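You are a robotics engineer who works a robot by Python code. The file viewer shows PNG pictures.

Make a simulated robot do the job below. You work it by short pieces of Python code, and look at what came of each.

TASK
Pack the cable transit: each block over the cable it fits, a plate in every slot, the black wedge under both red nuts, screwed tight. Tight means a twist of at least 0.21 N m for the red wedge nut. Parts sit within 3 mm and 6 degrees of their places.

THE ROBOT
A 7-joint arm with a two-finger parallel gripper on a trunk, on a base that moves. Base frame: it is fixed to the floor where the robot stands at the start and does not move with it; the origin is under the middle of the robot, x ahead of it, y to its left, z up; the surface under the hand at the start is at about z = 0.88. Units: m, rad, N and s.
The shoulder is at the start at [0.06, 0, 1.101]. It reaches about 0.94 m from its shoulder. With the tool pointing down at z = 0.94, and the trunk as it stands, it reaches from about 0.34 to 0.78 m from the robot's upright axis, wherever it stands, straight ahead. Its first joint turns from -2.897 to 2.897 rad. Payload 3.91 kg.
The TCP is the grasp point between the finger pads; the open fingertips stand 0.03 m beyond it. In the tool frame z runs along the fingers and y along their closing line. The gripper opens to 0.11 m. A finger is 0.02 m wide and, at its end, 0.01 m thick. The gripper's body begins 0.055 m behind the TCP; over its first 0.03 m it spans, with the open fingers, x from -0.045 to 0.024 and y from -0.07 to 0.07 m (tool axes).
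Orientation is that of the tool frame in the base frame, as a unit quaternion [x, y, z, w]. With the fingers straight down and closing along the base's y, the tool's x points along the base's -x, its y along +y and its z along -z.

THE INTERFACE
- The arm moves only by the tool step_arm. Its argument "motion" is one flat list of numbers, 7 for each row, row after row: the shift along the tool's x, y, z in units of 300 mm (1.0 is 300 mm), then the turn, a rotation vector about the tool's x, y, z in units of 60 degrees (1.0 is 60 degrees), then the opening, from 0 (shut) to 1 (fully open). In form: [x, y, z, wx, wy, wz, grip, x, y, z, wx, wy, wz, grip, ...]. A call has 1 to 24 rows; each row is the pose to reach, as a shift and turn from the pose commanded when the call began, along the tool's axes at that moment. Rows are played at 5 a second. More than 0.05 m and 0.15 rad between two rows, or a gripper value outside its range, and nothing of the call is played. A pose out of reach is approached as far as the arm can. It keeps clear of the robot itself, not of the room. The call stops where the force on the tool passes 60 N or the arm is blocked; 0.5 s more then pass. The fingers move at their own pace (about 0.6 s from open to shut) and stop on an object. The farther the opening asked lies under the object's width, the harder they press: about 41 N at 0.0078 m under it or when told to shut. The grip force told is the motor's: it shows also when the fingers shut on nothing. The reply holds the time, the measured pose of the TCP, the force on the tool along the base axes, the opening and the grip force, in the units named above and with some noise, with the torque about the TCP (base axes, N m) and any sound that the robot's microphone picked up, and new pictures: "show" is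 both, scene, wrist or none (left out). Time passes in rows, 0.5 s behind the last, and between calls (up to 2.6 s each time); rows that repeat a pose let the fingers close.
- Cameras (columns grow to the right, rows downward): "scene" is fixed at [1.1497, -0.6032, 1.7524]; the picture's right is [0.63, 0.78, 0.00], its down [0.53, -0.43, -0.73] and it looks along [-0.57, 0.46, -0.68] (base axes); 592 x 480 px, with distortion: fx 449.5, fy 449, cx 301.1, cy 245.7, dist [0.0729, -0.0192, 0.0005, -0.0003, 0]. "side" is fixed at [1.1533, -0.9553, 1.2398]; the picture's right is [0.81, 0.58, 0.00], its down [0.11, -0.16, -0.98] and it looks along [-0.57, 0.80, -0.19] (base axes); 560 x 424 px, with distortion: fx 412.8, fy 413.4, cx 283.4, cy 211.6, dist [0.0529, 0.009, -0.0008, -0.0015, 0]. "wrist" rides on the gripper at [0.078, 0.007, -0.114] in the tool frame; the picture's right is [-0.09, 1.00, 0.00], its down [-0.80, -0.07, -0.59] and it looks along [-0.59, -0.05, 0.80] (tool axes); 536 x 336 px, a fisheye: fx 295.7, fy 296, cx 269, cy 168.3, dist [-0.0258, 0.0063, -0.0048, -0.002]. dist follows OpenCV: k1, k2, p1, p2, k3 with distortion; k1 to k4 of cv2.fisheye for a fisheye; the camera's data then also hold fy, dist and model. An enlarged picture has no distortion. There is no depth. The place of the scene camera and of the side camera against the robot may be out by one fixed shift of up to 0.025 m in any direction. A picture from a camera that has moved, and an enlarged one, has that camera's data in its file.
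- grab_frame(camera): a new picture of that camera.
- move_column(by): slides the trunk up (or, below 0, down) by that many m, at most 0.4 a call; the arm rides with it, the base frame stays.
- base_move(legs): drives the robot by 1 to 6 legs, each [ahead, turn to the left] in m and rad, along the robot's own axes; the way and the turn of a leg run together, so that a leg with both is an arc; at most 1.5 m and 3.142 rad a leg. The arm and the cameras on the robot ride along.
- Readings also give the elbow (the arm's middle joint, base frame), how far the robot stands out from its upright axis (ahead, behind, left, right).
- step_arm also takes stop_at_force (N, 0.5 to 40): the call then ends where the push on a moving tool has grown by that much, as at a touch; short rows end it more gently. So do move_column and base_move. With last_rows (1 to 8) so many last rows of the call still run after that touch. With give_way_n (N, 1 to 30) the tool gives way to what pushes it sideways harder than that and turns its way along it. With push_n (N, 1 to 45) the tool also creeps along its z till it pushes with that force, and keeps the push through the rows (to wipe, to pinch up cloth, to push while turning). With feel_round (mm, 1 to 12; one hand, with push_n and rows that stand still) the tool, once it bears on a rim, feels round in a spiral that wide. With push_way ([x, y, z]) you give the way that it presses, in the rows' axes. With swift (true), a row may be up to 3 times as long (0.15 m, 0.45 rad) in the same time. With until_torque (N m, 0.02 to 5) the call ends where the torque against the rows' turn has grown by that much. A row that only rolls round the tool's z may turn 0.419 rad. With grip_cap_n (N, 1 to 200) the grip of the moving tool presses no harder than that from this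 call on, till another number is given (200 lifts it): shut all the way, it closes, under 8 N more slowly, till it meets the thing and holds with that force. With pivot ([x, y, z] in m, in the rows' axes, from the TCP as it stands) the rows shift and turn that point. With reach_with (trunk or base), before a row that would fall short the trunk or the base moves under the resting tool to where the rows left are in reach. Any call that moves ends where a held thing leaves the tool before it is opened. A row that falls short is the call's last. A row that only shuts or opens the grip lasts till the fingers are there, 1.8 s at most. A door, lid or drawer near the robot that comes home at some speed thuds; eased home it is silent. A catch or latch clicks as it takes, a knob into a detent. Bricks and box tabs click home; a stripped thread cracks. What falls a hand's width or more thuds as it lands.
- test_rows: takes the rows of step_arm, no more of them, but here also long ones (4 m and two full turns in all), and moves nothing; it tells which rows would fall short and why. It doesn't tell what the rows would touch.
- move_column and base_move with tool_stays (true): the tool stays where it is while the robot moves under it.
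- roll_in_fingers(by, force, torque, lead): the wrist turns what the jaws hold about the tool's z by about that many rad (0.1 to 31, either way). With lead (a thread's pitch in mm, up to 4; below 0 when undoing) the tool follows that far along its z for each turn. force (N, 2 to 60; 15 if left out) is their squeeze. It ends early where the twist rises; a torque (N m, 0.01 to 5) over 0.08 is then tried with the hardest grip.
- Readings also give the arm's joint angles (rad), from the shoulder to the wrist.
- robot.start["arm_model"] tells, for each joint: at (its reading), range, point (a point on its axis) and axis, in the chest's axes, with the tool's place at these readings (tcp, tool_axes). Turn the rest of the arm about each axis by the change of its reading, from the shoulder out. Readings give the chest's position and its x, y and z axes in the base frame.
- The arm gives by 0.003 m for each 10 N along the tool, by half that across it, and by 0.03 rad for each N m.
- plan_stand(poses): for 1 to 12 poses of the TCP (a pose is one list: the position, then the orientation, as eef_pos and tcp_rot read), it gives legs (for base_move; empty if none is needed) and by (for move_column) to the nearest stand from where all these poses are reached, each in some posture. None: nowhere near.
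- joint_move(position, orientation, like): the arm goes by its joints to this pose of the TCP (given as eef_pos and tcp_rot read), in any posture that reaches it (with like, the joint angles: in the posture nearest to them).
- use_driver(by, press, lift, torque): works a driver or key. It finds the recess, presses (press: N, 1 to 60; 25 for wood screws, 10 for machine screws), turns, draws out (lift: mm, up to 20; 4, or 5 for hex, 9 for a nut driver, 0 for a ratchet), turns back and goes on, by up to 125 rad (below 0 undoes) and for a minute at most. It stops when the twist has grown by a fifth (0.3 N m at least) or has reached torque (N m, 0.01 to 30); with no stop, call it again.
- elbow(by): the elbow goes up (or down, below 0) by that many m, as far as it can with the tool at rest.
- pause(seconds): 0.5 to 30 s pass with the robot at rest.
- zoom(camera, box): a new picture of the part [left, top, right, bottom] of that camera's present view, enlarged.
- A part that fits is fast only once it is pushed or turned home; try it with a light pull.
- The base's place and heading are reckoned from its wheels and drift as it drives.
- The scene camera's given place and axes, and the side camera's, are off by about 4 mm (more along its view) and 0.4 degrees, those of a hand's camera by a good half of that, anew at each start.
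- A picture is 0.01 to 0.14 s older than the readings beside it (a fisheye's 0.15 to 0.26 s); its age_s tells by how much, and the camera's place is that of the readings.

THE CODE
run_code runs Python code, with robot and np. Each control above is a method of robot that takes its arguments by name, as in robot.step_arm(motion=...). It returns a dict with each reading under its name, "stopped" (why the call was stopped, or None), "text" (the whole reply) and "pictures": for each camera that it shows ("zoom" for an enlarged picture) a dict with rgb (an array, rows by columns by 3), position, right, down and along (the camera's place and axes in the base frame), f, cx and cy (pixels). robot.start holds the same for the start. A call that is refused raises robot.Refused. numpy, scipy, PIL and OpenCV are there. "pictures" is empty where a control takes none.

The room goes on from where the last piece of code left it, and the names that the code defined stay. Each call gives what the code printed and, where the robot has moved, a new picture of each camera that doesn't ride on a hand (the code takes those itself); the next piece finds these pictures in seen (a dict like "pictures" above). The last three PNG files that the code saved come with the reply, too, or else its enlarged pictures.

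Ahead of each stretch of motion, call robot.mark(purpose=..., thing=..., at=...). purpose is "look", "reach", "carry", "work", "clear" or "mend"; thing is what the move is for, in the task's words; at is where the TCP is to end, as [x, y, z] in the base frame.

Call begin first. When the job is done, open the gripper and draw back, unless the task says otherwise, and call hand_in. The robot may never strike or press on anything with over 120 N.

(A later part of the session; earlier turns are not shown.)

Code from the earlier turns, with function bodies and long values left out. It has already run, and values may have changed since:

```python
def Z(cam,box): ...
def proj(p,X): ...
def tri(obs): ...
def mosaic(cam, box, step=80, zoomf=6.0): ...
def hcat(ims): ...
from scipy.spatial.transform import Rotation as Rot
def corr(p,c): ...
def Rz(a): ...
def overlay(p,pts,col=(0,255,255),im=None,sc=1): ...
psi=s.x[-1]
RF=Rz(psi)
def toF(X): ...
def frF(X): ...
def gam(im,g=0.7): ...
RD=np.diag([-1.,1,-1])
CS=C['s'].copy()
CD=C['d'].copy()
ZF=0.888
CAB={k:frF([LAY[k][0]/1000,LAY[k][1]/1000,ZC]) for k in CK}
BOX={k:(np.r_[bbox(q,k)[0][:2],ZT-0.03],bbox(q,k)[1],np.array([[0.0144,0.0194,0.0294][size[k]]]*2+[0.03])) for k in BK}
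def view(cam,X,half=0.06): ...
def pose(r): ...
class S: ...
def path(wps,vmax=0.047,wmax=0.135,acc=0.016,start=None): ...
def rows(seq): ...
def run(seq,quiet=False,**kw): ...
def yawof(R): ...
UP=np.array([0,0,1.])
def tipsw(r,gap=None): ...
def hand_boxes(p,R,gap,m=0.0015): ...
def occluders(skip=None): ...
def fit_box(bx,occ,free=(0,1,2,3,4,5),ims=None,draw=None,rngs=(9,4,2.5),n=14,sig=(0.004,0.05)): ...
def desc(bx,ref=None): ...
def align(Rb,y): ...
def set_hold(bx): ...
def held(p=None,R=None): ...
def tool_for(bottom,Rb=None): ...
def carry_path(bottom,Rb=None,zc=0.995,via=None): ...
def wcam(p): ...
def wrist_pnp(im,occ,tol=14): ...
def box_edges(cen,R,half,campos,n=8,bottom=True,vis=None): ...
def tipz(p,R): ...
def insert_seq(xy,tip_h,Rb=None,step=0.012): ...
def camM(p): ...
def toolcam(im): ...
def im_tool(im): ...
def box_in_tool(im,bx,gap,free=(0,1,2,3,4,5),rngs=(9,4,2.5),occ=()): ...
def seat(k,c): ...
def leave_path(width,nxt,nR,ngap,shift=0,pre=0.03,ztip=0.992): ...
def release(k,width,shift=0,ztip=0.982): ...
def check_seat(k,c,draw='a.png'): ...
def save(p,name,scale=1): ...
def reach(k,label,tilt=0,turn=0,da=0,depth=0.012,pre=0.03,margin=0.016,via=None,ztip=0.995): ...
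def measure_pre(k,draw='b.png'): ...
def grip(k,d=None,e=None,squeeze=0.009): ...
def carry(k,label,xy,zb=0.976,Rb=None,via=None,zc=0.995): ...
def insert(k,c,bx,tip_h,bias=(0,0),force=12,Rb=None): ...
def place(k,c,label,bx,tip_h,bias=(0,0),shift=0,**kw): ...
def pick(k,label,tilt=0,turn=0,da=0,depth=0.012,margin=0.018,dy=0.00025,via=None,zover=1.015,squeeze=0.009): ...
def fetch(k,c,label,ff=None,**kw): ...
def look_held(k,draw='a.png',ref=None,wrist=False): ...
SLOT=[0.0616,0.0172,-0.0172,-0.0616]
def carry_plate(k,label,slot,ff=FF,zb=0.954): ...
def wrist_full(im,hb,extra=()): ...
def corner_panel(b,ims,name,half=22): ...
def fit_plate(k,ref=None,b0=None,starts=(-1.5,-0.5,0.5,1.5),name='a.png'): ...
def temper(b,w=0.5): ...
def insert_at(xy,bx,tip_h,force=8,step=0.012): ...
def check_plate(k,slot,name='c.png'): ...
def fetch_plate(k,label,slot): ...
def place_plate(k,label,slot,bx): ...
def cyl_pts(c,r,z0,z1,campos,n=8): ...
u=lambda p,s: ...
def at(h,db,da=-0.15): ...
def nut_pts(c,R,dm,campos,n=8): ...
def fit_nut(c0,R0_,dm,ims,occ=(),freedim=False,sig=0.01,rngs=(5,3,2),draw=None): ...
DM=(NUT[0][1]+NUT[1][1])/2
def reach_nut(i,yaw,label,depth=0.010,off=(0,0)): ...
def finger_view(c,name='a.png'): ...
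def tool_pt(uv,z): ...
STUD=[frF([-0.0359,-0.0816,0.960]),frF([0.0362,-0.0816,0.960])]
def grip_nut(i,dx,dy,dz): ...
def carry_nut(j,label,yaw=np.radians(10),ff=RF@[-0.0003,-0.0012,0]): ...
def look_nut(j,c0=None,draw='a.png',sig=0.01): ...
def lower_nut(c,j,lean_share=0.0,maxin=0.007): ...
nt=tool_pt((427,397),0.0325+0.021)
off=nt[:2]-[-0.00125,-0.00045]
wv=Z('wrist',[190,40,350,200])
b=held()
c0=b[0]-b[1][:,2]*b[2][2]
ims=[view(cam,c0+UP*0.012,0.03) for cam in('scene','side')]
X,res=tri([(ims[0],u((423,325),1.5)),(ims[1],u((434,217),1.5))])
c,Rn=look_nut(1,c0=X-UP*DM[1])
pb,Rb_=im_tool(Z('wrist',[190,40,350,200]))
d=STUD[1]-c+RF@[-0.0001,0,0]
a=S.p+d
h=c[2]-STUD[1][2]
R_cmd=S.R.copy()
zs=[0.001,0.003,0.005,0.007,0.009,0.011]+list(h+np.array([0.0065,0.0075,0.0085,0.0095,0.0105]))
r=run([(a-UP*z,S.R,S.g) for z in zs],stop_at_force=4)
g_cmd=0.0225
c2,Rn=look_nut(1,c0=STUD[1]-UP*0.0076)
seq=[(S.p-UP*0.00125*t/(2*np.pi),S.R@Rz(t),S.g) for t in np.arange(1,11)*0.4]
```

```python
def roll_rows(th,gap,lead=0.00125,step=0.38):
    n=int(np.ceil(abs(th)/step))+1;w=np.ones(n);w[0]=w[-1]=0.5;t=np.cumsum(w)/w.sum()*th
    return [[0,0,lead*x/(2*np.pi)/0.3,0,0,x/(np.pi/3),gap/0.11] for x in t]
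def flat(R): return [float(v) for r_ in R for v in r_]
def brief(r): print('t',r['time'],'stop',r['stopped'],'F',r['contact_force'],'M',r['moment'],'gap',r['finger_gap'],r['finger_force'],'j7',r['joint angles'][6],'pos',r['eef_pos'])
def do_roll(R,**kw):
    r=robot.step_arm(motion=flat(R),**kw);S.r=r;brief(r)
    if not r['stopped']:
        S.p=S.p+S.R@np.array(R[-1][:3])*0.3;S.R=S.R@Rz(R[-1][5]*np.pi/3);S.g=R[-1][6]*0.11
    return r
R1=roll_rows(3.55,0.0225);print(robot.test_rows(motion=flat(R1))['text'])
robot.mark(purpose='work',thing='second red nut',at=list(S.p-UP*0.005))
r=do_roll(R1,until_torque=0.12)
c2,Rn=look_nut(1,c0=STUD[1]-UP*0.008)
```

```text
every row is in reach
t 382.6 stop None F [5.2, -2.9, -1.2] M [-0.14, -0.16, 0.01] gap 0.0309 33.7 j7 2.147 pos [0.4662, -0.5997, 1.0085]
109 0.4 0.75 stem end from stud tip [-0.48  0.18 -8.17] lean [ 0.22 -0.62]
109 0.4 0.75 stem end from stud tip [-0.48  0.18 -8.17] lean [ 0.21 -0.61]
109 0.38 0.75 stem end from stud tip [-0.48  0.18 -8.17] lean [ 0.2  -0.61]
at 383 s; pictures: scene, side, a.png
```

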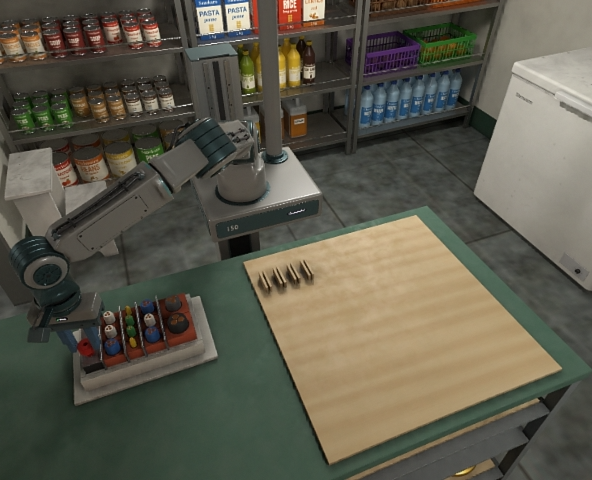

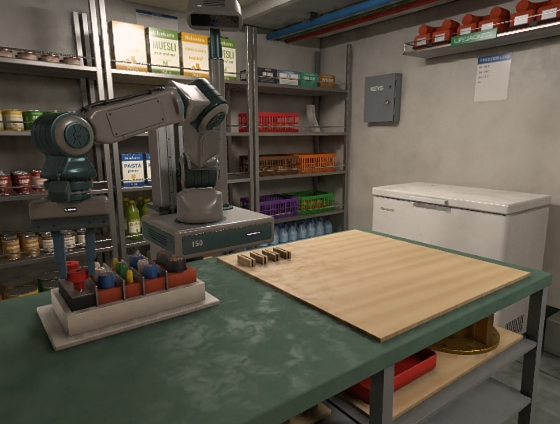

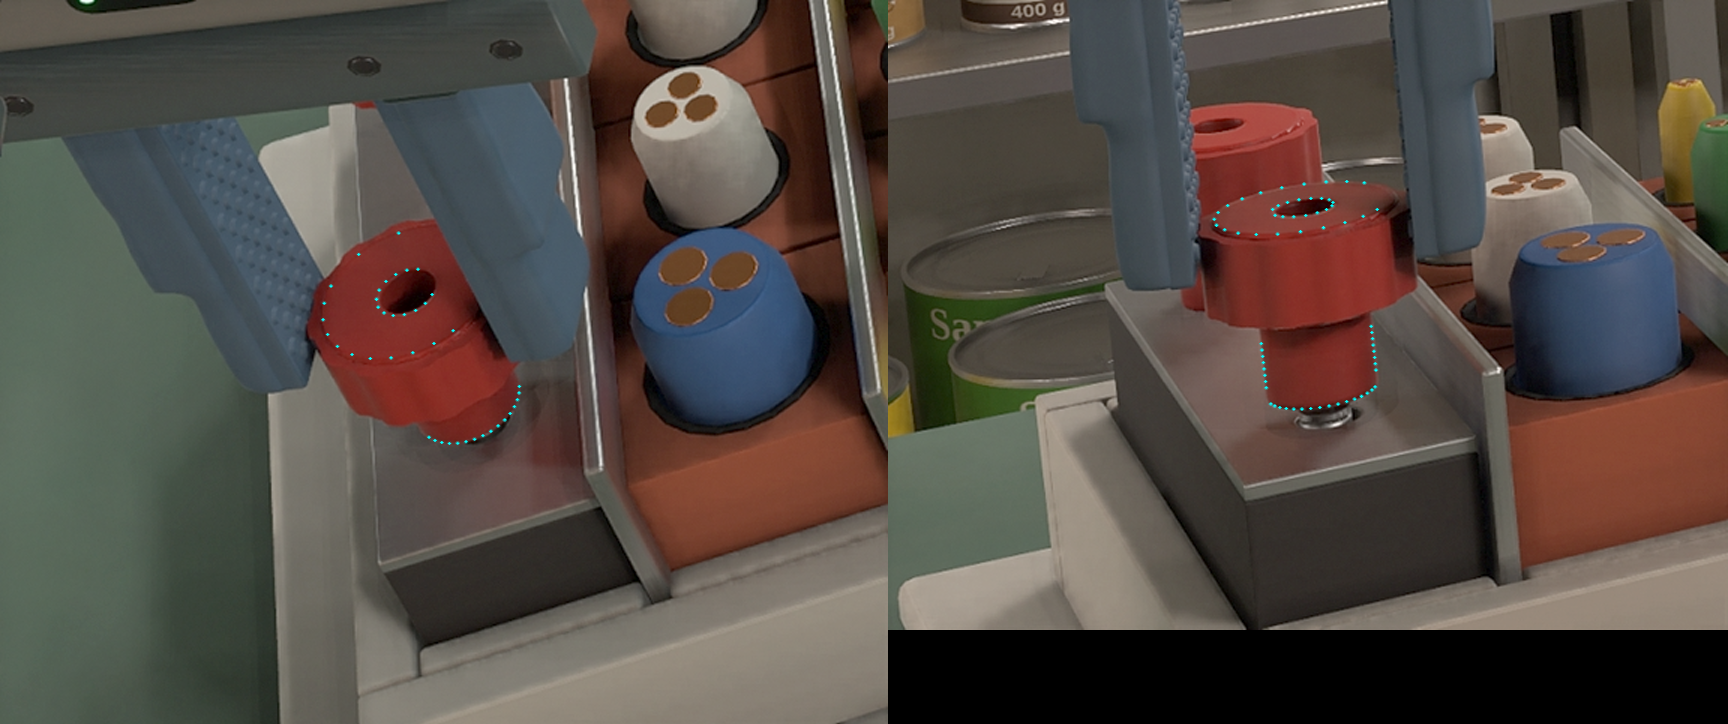

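```python
def back(th,shift=np.zeros(3),close=0.0262):
    sh=S.R.T@shift/0.3;R=[[0,0,0,0,0,0,0.039/0.11]]+[[*sh,0,0,x[5],x[6]] for x in roll_rows(-th,0.039,0,0.41)]
    R.append(R[-1][:6]+[close/0.11]);t=robot.test_rows(motion=flat(R))['text'];assert 'every row is in reach' in t,t
    return do_roll(R)
def fwd(th,tq=0.12):
    R=roll_rows(th,S.g);t=robot.test_rows(motion=flat(R))['text'];assert 'every row is in reach' in t,t
    return do_roll(R,until_torque=tq)
r=back(5.2,RF@[0.0006,-0.0001,0]);r=fwd(5.4);assert not r['stopped']
c2,Rn=look_nut(1,c0=STUD[1]-UP*0.00925,draw=None);assert abs(c2[2]-STUD[1][2]+0.00925)<0.0006 and np.linalg.norm(r['contact_force'])<12
for k in range(2):
    r=back(5.4);r=fwd(5.4);assert not r['stopped']
c2,Rn=look_nut(1,c0=STUD[1]-UP*0.0114)
```

```text
t 387.4 stop None F [2.0, 0.9, 0.0] M [0.01, -0.02, 0.02] gap 0.0296 15.1 j7 -2.564 pos [0.4651, -0.5984, 1.0087]
t 391.0 stop None F [1.9, -1.4, 0.9] M [-0.04, -0.08, 0.02] gap 0.0289 13.7 j7 2.334 pos [0.4648, -0.5978, 1.0068]
98 0.29 0.78 stem end from stud tip [-0.48  0.18 -9.18] lean [ 0.42 -0.65]
98 0.29 0.77 stem end from stud tip [-0.48  0.18 -9.18] lean [ 0.39 -0.65]
98 0.29 0.77 stem end from stud tip [-0.48  0.18 -9.18] lean [ 0.39 -0.65]
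t 395.5 stop None F [3.7, -2.3, 0.4] M [-0.01, 0.02, 0.08] gap 0.0295 16.6 j7 -2.573 pos [0.4651, -0.5983, 1.0067]
t 399.1 stop None F [3.7, 0.0, 0.2] M [-0.15, 0.05, 0.01] gap 0.0292 14.9 j7 2.335 pos [0.4665, -0.599, 1.0058]
t 403.7 stop None F [1.4, -1.8, 0.5] M [-0.02, 0.04, 0.01] gap 0.0298 16.3 j7 -2.571 pos [0.4653, -0.5993, 1.0055]
t 407.3 stop None F [2.4, -3.1, 0.2] M [-0.11, -0.1, 0.03] gap 0.0291 14.0 j7 2.32 pos [0.4654, -0.5979, 1.0043]
102 0.4 0.75 stem end from stud tip [ -0.5    0.19 -11.34] lean [ 0.3  -0.67]
102 0.38 0.74 stem end from stud tip [ -0.46   0.18 -11.28] lean [ 0.68 -0.68]
101 0.36 0.74 stem end from stud tip [ -0.46   0.18 -11.29] lean [ 0.56 -0.69]
at 407 s; pictures: scene, side, a.png
```

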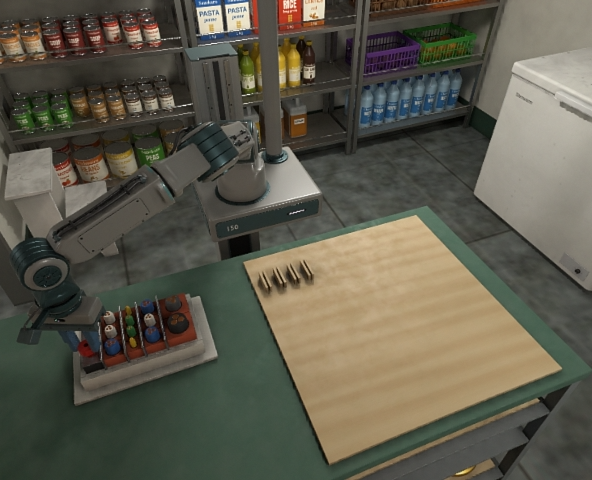

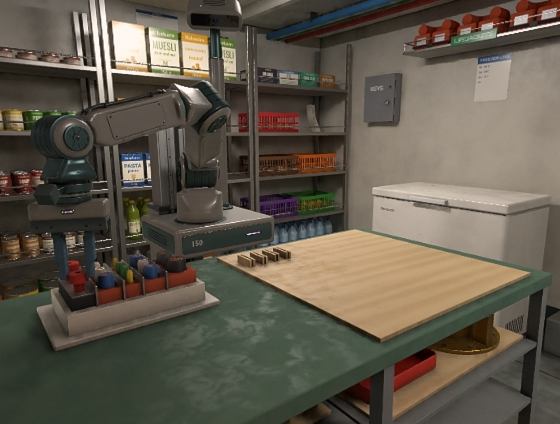

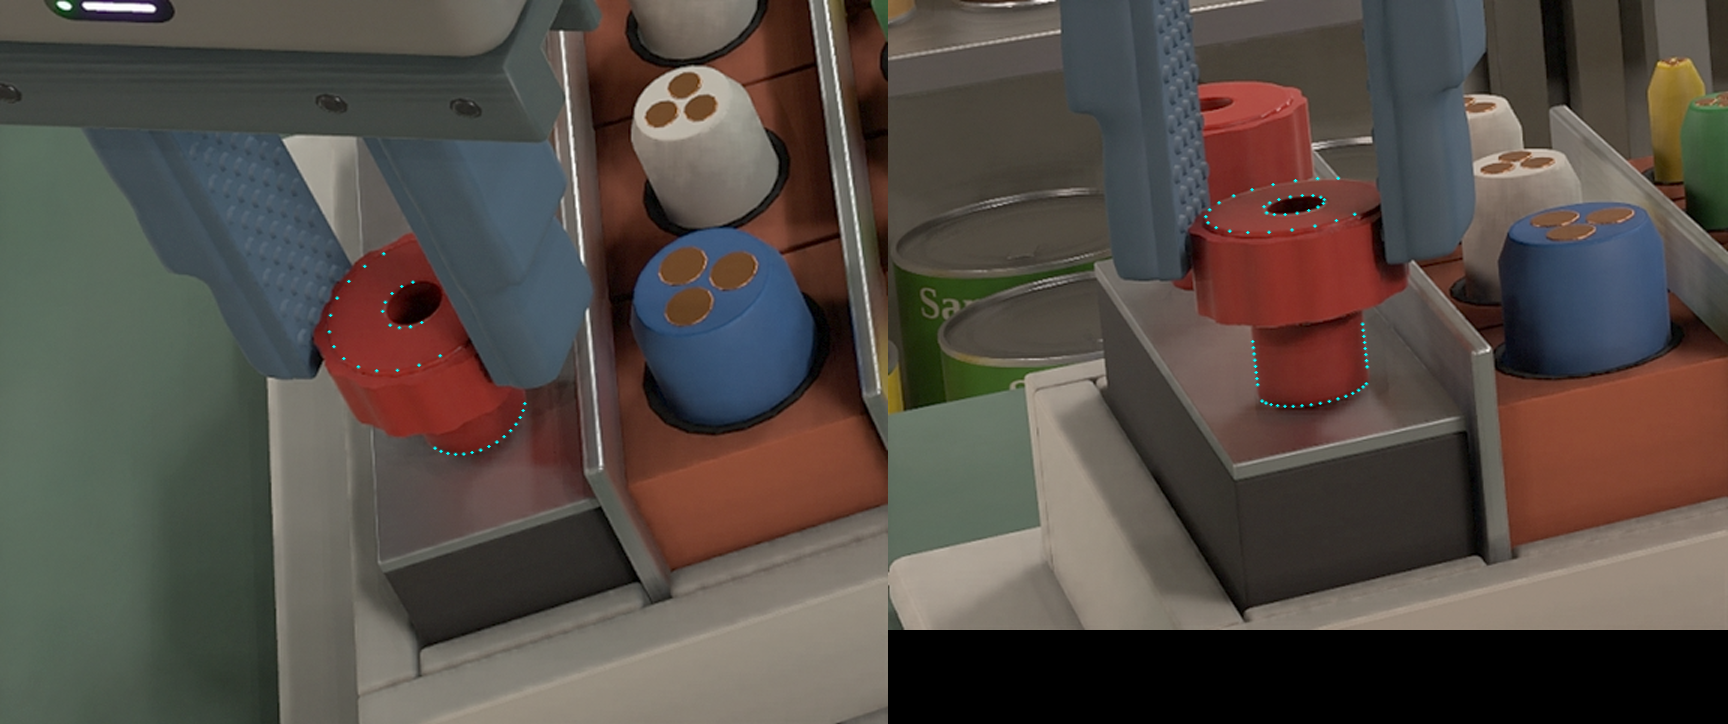

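```python
r=back(5.5,RF@[0.0003,-0.0001,0],close=0.021)
t=list(np.cumsum([0.2]+[0.4]*8+[0.3,0.2]))+list(3.9+0.13*np.arange(1,14))
R=[[0,0,0.00125*x/(2*np.pi)/0.3,0,0,x/(np.pi/3),S.g/0.11] for x in t];print(len(R),t[-1],robot.test_rows(motion=flat(R))['text'])
Rs=S.R.copy();ps_=S.p.copy()
r=do_roll(R,until_torque=0.15);print(r['text'])
c2,Rn=look_nut(1,c0=STUD[1]-UP*0.0123)
```

```text
t 412.6 stop None F [1.6, -2.8, -0.1] M [-0.01, 0.0, 0.01] gap 0.0284 40.5 j7 -2.648 pos [0.4652, -0.5979, 1.0038]
24 5.59 every row is in reach
t 418.0 stop stopped in row 24: the torque grew by the amount asked; the commanded pose is now the measured one F [1.1, 0.1, -0.2] M [0.06, -0.02, -0.17] gap 0.0284 40.5 j7 2.349 pos [0.4651, -0.5986, 1.003]
time: 418.0
eef_pos: [0.4651, -0.5986, 1.003]
tcp_rot: [0.929, -0.371, 0.001, 0.001]
contact_force: [1.1, 0.1, -0.2]
moment: [0.06, -0.02, -0.17]
finger_gap: 0.0284
finger_force: 40.5
joint angles: [0.295, 1.059, -1.012, 1.192, 0.869, 1.319, 2.349]
elbow: [0.4297, -0.2523, 1.2711]
joints allow a turn about the tool's z of: [0.698, -6.109]
trunk travel left (down, up): [-0.548, 0.062]
robot x, y, heading: [0.1073, -0.0157, -0.304]
stands out: [0.609, 0.256, 0.258, 0.511]
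chest position: [0.1105, -0.0168, 1.1028]
chest axes: [[0.9535, -0.3015, -0.0002], [0.3015, 0.9535, -0.0001], [0.0002, 0.0, 1.0]]
stopped in row 24: the torque grew by the amount asked; the commanded pose is now the measured one
97 0.37 0.76 stem end from stud tip [ -0.5    0.14 -12.55] lean [ 0.04 -0.63]
99 0.31 0.74 stem end from stud tip [ -0.54   0.14 -12.59] lean [-0.11 -0.55]
99 0.3 0.74 stem end from stud tip [ -0.55   0.14 -12.6 ] lean [-0.15 -0.54]
at 418 s; pictures: scene, side, a.png
```

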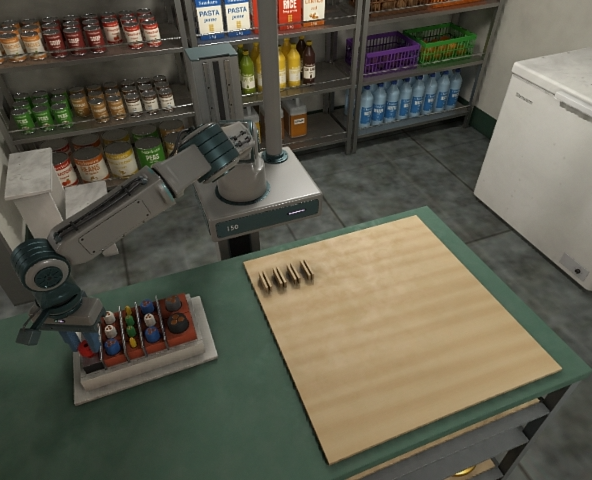

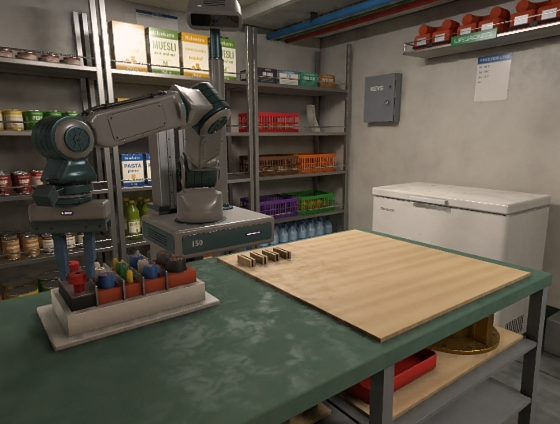

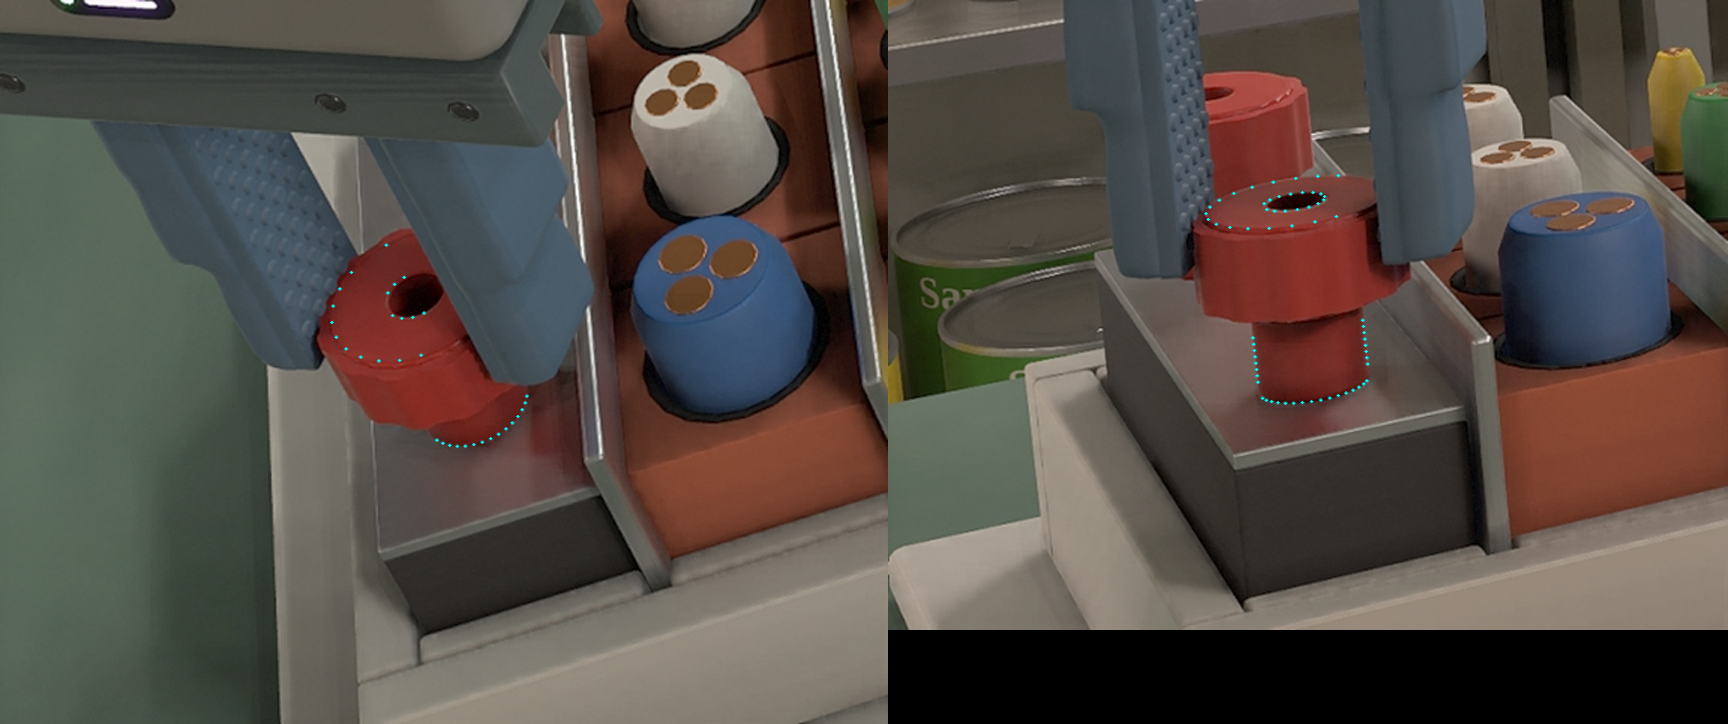

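```python
S.p,S.R=pose(r);S.g=0.021
def twist_to(target=0.30,first=0.06,step=0.04,limit=0.6):
    tot=0;st=first;log=[]
    while tot<limit:
        R=[[0,0,0,0,0,st*f_/(np.pi/3),S.g/0.11] for f_ in(0.5,1.0)]
        r=robot.step_arm(motion=flat(R));S.r=r;S.R=S.R@Rz(st);tot+=st;m=r['moment'][2];log.append(m)
        print(round(tot,3),'Mz',m,'F',r['contact_force'],'j7',r['joint angles'][6],[l for l in r['text'].split('\n') if 'sound' in l or 'stop' in l])
        if r['stopped'] or m>=target:break
        st=step
    return log
log=twist_to(0.30,first=0.05,step=0.04,limit=0.2)
```

```text
0.05 Mz 0.29 F [1.6, -0.3, 1.3] j7 2.377 []
0.09 Mz 0.33 F [1.3, -2.5, 0.0] j7 2.412 []
at 419 s; pictures: scene, side
```

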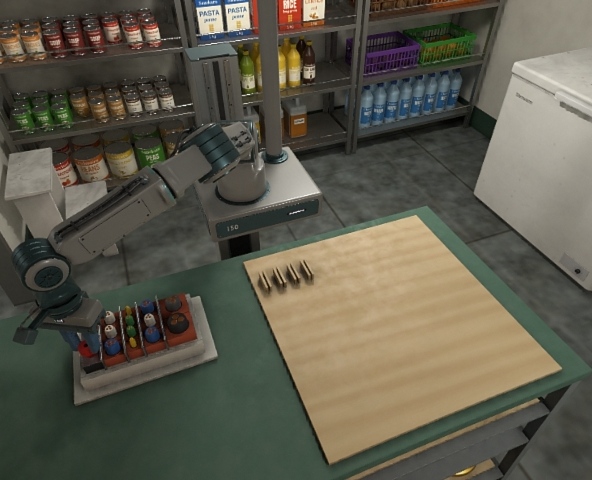

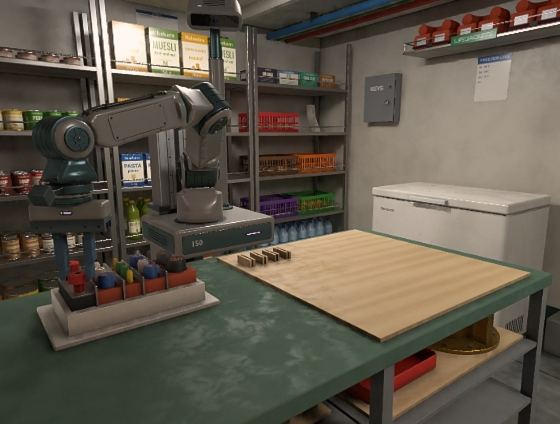

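```python
p1=S.p.copy();tgt=p1+(STUD[0]-STUD[1])+RF@[0.0002,-0.0002,0];R2=S.R@Rz(-0.55);Rm=S.R@Rz(-0.28)
robot.mark(purpose='reach',thing='first red nut',at=list(tgt))
seq=[(p1,S.R,0.041)]+path([(p1+UP*0.02,S.R,0.043,0.015),(tgt+UP*0.02,R2,0.044,0.012),(tgt,R2,0.044,0)],start=(p1,S.R,0.041),acc=0.008,vmax=0.022)
print(np.array([np.r_[toF(p)[0]*1000,np.degrees(yawof(R)-psi)] for p,R,g in seq]).round(1))
r=run(seq)
wv=Z('wrist',[190,40,350,200]);save(gam(wv['rgb']),'b.png',1.6);finger_view(STUD[0]-UP*0.012)
```

```text
[[  35.3  -83.2 1003.   -31.4]
 [  35.2  -83.2 1009.9  -31.4]
 [  28.8  -83.2 1021.2  -31.3]
 [  19.6  -83.3 1023.   -24.5]
 [   4.4  -83.3 1023.   -17.8]
 [ -10.9  -83.3 1023.   -11.1]
 [ -26.   -83.4 1023.    -4.5]
 [ -34.3  -83.4 1019.1    0.1]
 [ -36.6  -83.4 1008.5    0.1]
 [ -36.6  -83.4 1003.     0.1]]
t 422.1 err mm [ 0.4 -0.4  0.7] mrad [-1.8  1.2 17. ] F [-0.9  0.  -0.8] gap 0.0438 0.0 elbow z 1.3157 j [0.311, 0.922, -0.958, 1.44, 0.782, 1.183, 1.744]
side mm per px 0.102
scene mm per px 0.103
at 422 s; pictures: scene, side, b.png, a.png
```

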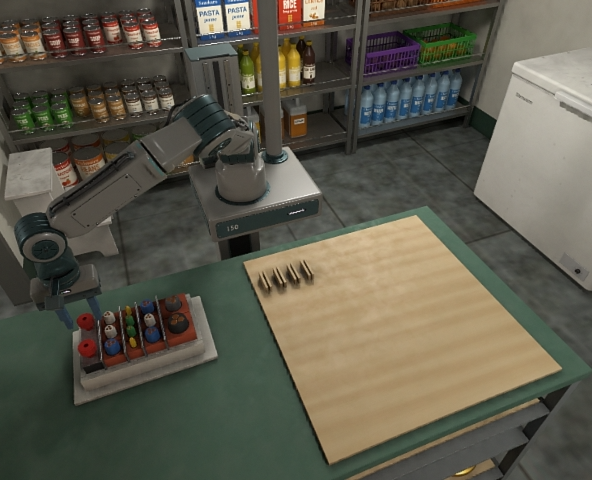

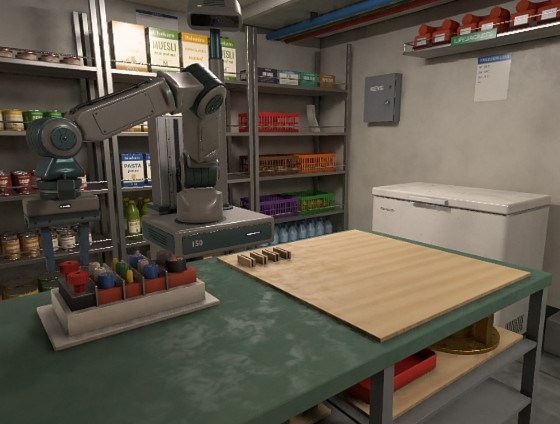

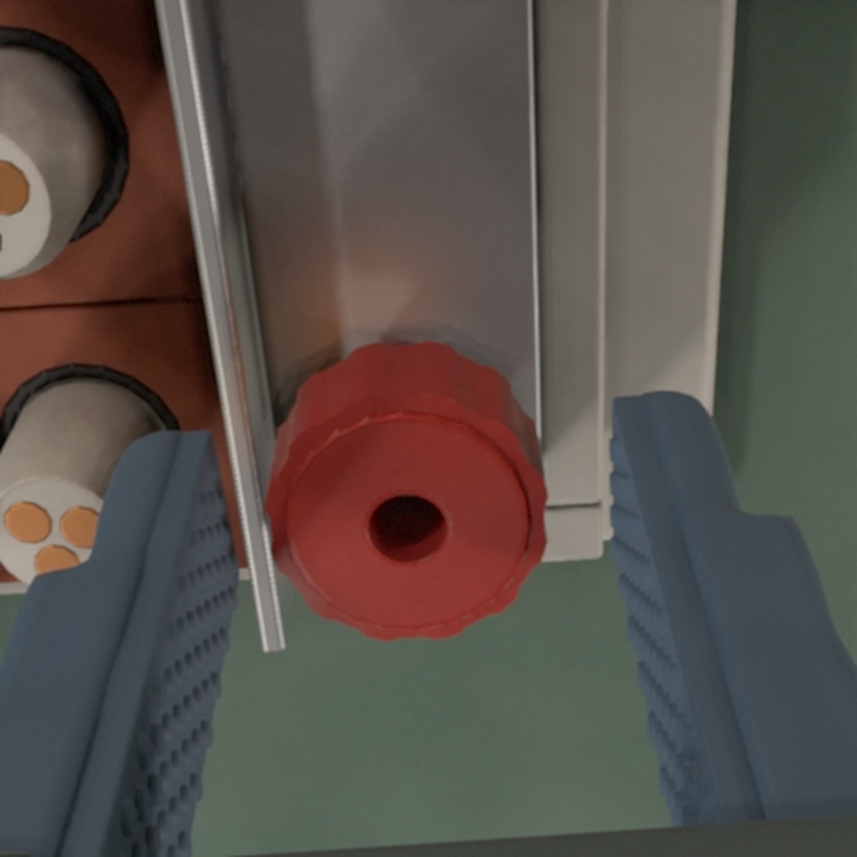

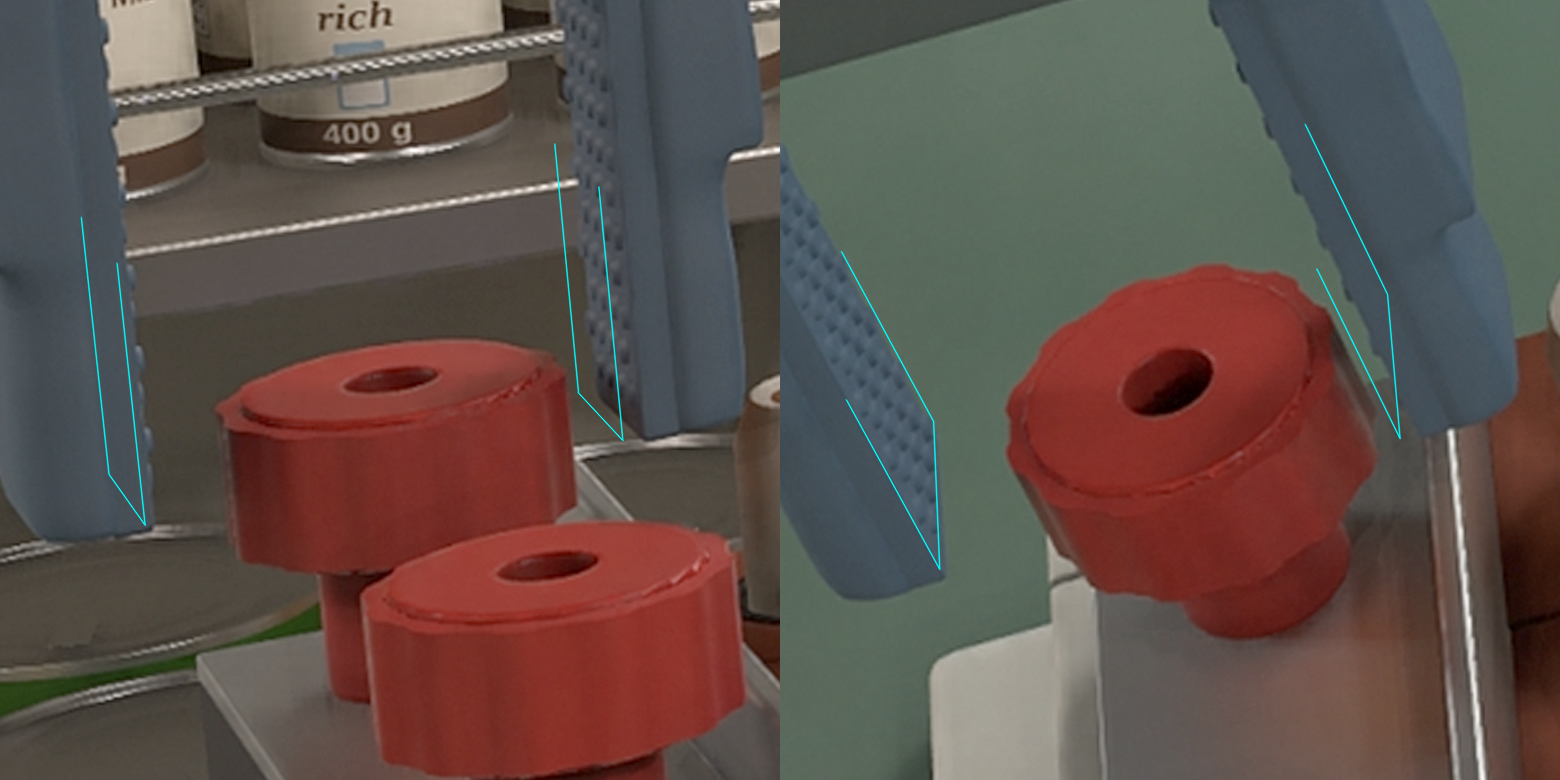

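```python
a=S.p+S.R@[0.0004,-0.0009,0]
robot.mark(purpose='work',thing='first red nut',at=list(a))
r=run([(a,S.R,S.g),(a,S.R,0.021)]);print(r['moment'])
im0=view('side',STUD[0]+UP*0.01,0.03)
log=twist_to(0.29,first=0.025,step=0.03,limit=0.5)
im1=view('side',STUD[0]+UP*0.01,0.03);save(hcat([gam(im0['rgb']),gam(im1['rgb'])]),'a.png',1.6)
```

```text
t 422.8 err mm [ 0.6 -0.9  0.4] mrad [ 0.5 -0.4 17. ] F [-0.   1.  -0.4] gap 0.0291 35.0 elbow z 1.3157 j [0.309, 0.922, -0.958, 1.442, 0.782, 1.183, 1.744]
[0.19, -0.1, 0.08]
0.025 Mz 0.31 F [-0.5, -0.9, -0.9] j7 1.761 []
at 424 s; pictures: scene, side, a.png
```

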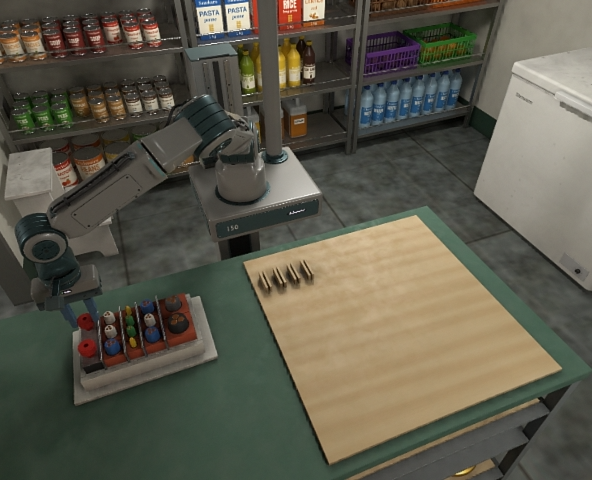

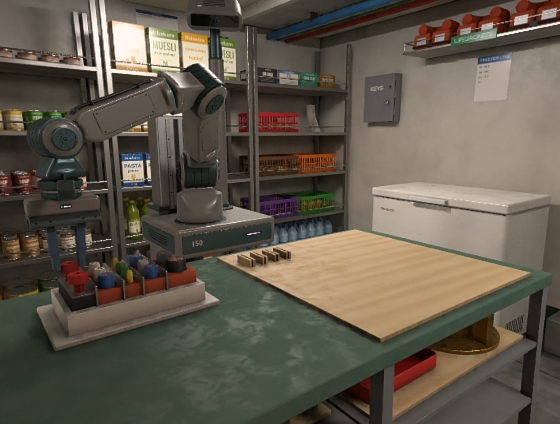

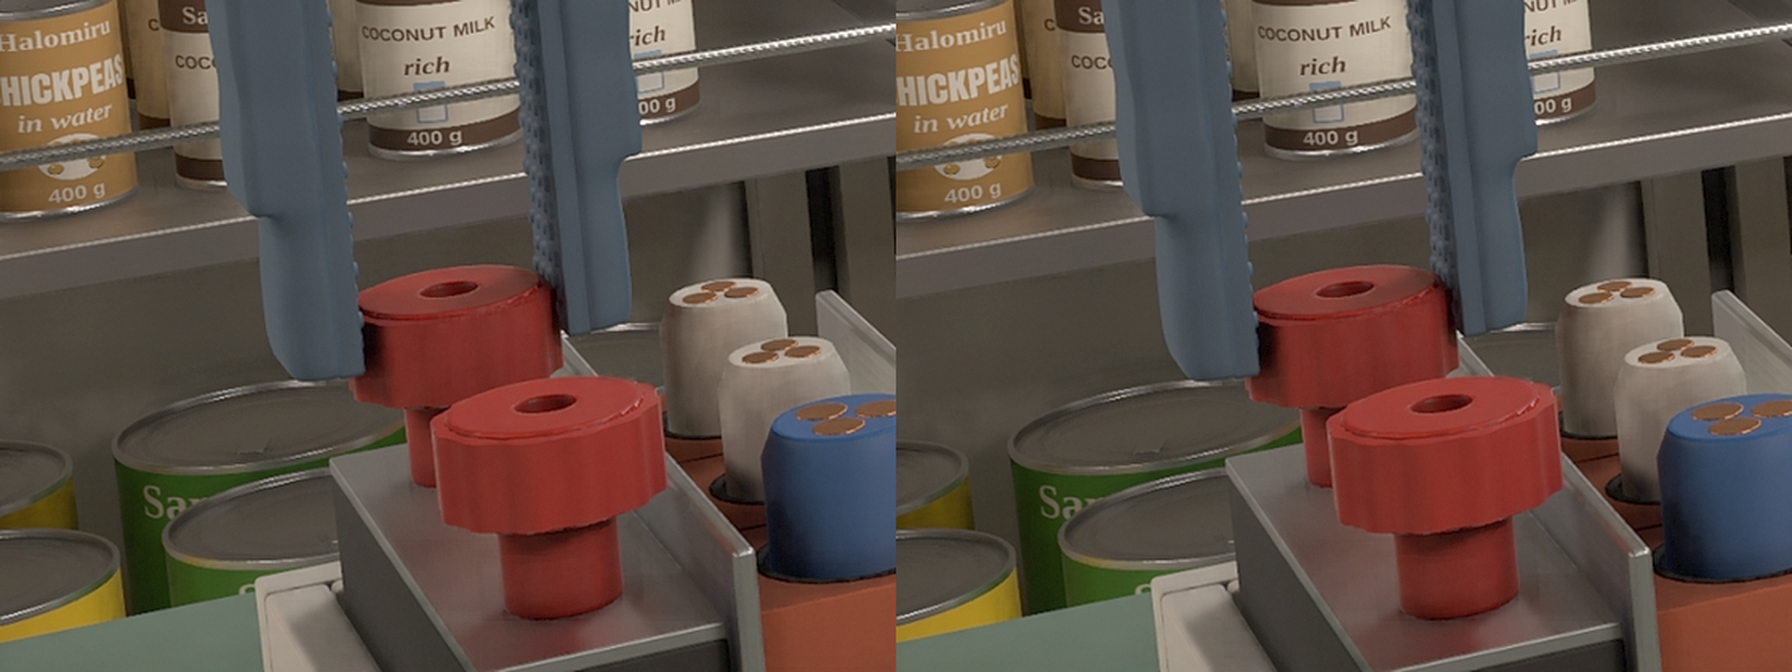

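```python
p1=S.p.copy();end=p1+RF@[-0.09,0.02,0.15]
robot.mark(purpose='clear',thing='first red nut',at=list(end))
r=run([(p1,S.R,0.042)]+path([(p1+UP*0.06,S.R,0.06,0.03),(end,S.R,0.11,0)],start=(p1,S.R,0.042),acc=0.012))
SE=corr(mosaic('scene',[62,280,228,412]),CS);DE=corr(mosaic('side',[30,240,228,358]),CD)
ASG=dict(A='gr',E='bk',D='y1',C='g1',F='g2',G='y2',L='b2',B='w3',J='b3',K='w1',I='w2',H='b1')
nutb=[(s_+UP*0.012,RF,np.array([0.017,0.017,0.009])) for s_ in STUD]
for k,c_ in ASG.items():
    b,info=fit_box(BOX[k],occluders(k)+nutb,ims=[SE,DE],free=(0,1,2,5),rngs=(3,2),n=20,sig=(0.0007,0.01));print(k,c_,info,desc(b,CAB[c_]))
pts=np.vstack([box_edges(np.r_[CAB[c_][:2],ZF+0.0297],RF,BOX[k][2],None,n=3,vis=[(0,1),(1,2),(2,3),(3,0)])[0] for k,c_ in ASG.items()]+[frF([a_,s_,ZF+0.071])[None] for s_ in SLOT for a_ in(-0.064,0.064)])
save(overlay(dict(rgb=gam(SE['rgb'],0.85)),proj(SE,pts),sc=1.5),'a.png');save(gam(DE['rgb'],0.85),'b.png',1.3)
```

```text
t 426.0 err mm [ 0.  -1.7  1.1] mrad [-1.3 -2.7  5.5] F [0.  0.9 0.4] gap 0.1097 0.1 elbow z 1.4052 j [0.236, 0.616, -1.129, 1.532, 0.569, 1.349, 1.735]
A gr n48 med0.27 in0.81 sd0.25mm bottom [-0.18 -0.06 -0.35] top [-0.18 -0.06 59.05] yaw 0.19 lean(a,b) [0. 0.] deg
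E bk n113 med0.18 in0.87 sd0.08mm bottom [-0.46  0.32 -0.47] top [-0.46  0.32 58.93] yaw 0.13 lean(a,b) [0. 0.] deg
D y1 n51 med0.07 in1.00 sd0.22mm bottom [-0.26 -0.65 -0.42] top [-0.26 -0.65 58.98] yaw 0.05 lean(a,b) [0. 0.] deg
C g1 n43 med0.13 in0.77 sd1.92mm bottom [8.3  0.68 8.89] top [ 8.3   0.68 68.29] yaw -0.48 lean(a,b) [0. 0.] deg
F g2 n56 med0.12 in0.98 sd0.12mm bottom [ 0.27 -0.47 -0.19] top [ 0.27 -0.47 59.21] yaw -0.24 lean(a,b) [0. 0.] deg
G y2 n122 med0.25 in0.70 sd0.06mm bottom [-0.01  0.3  -0.3 ] top [-0.01  0.3  59.1 ] yaw -0.02 lean(a,b) [0. 0.] deg
L b2 n49 med0.11 in0.94 sd0.27mm bottom [10.82  0.76 10.4 ] top [10.82  0.76 69.8 ] yaw 0.07 lean(a,b) [0. 0.] deg
B w3 n48 med0.10 in0.98 sd1.02mm bottom [-4.23 -0.42 -5.07] top [-4.23 -0.42 54.33] yaw 0.01 lean(a,b) [0. 0.] deg
J b3 n105 med0.26 in0.80 sd0.08mm bottom [-0.19  0.25 -0.29] top [-0.19  0.25 59.11] yaw 0.64 lean(a,b) [0. 0.] deg
K w1 n28 med0.11 in1.00 sd2.52mm bottom [-1.33 -0.8  -2.04] top [-1.33 -0.8  57.36] yaw 0.37 lean(a,b) [0. 0.] deg
I w2 n29 med0.25 in0.90 sd0.26mm bottom [ 0.94 -0.17  0.6 ] top [ 0.94 -0.17 60.  ] yaw -0.10 lean(a,b) [0. 0.] deg
H b1 n100 med0.25 in0.85 sd0.07mm bottom [-0.58 -0.06 -0.4 ] top [-0.58 -0.06 59.  ] yaw 0.64 lean(a,b) [0. 0.] deg
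at 426 s; pictures: scene, side, a.png, b.png
```

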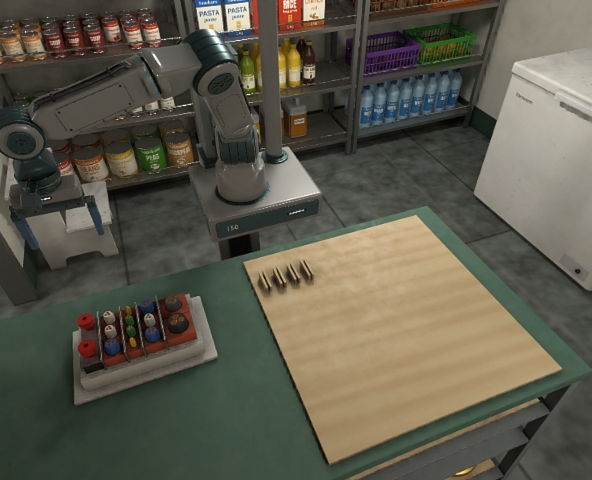

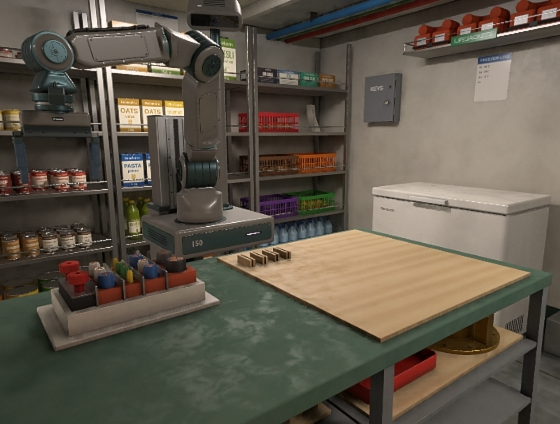

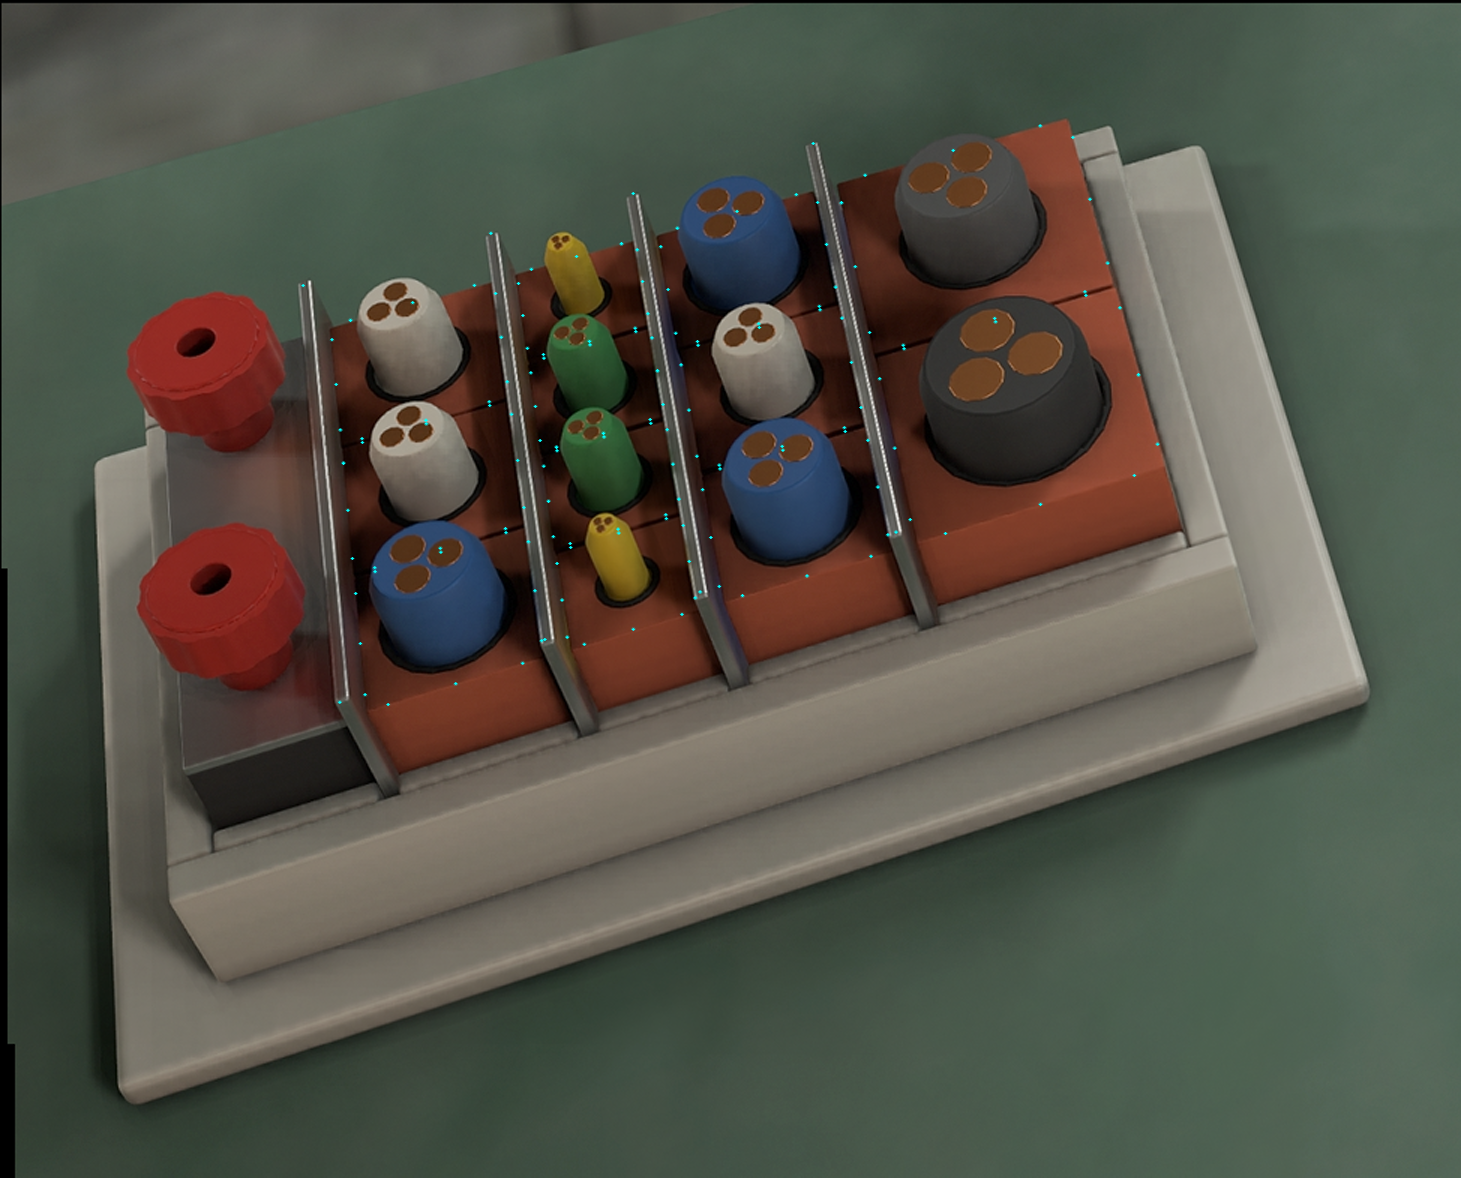

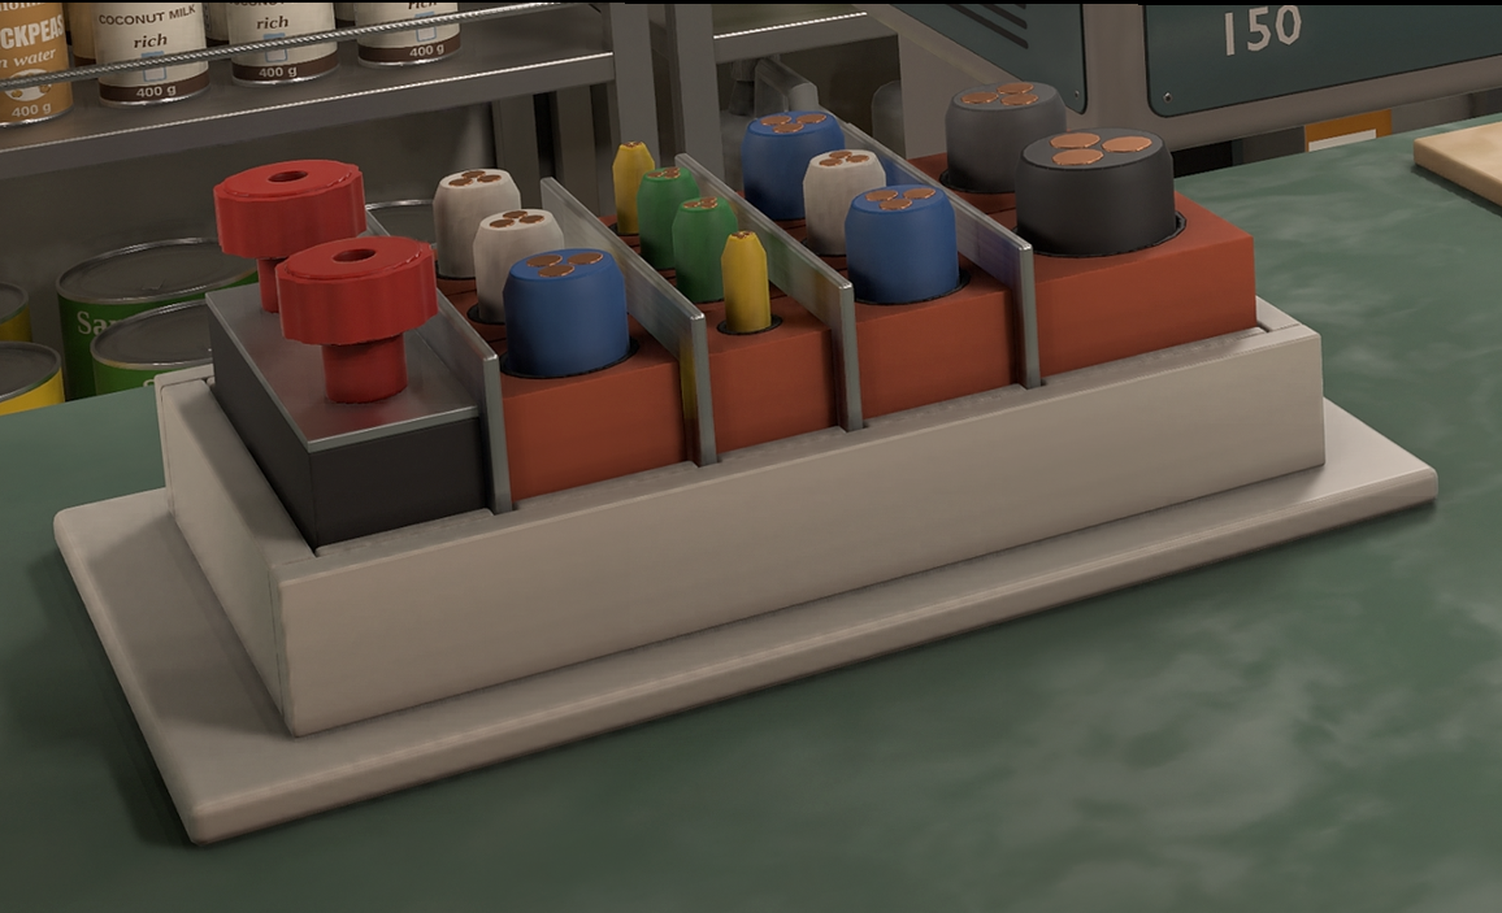

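Request:
hand_in()

```text
Handed in.
```

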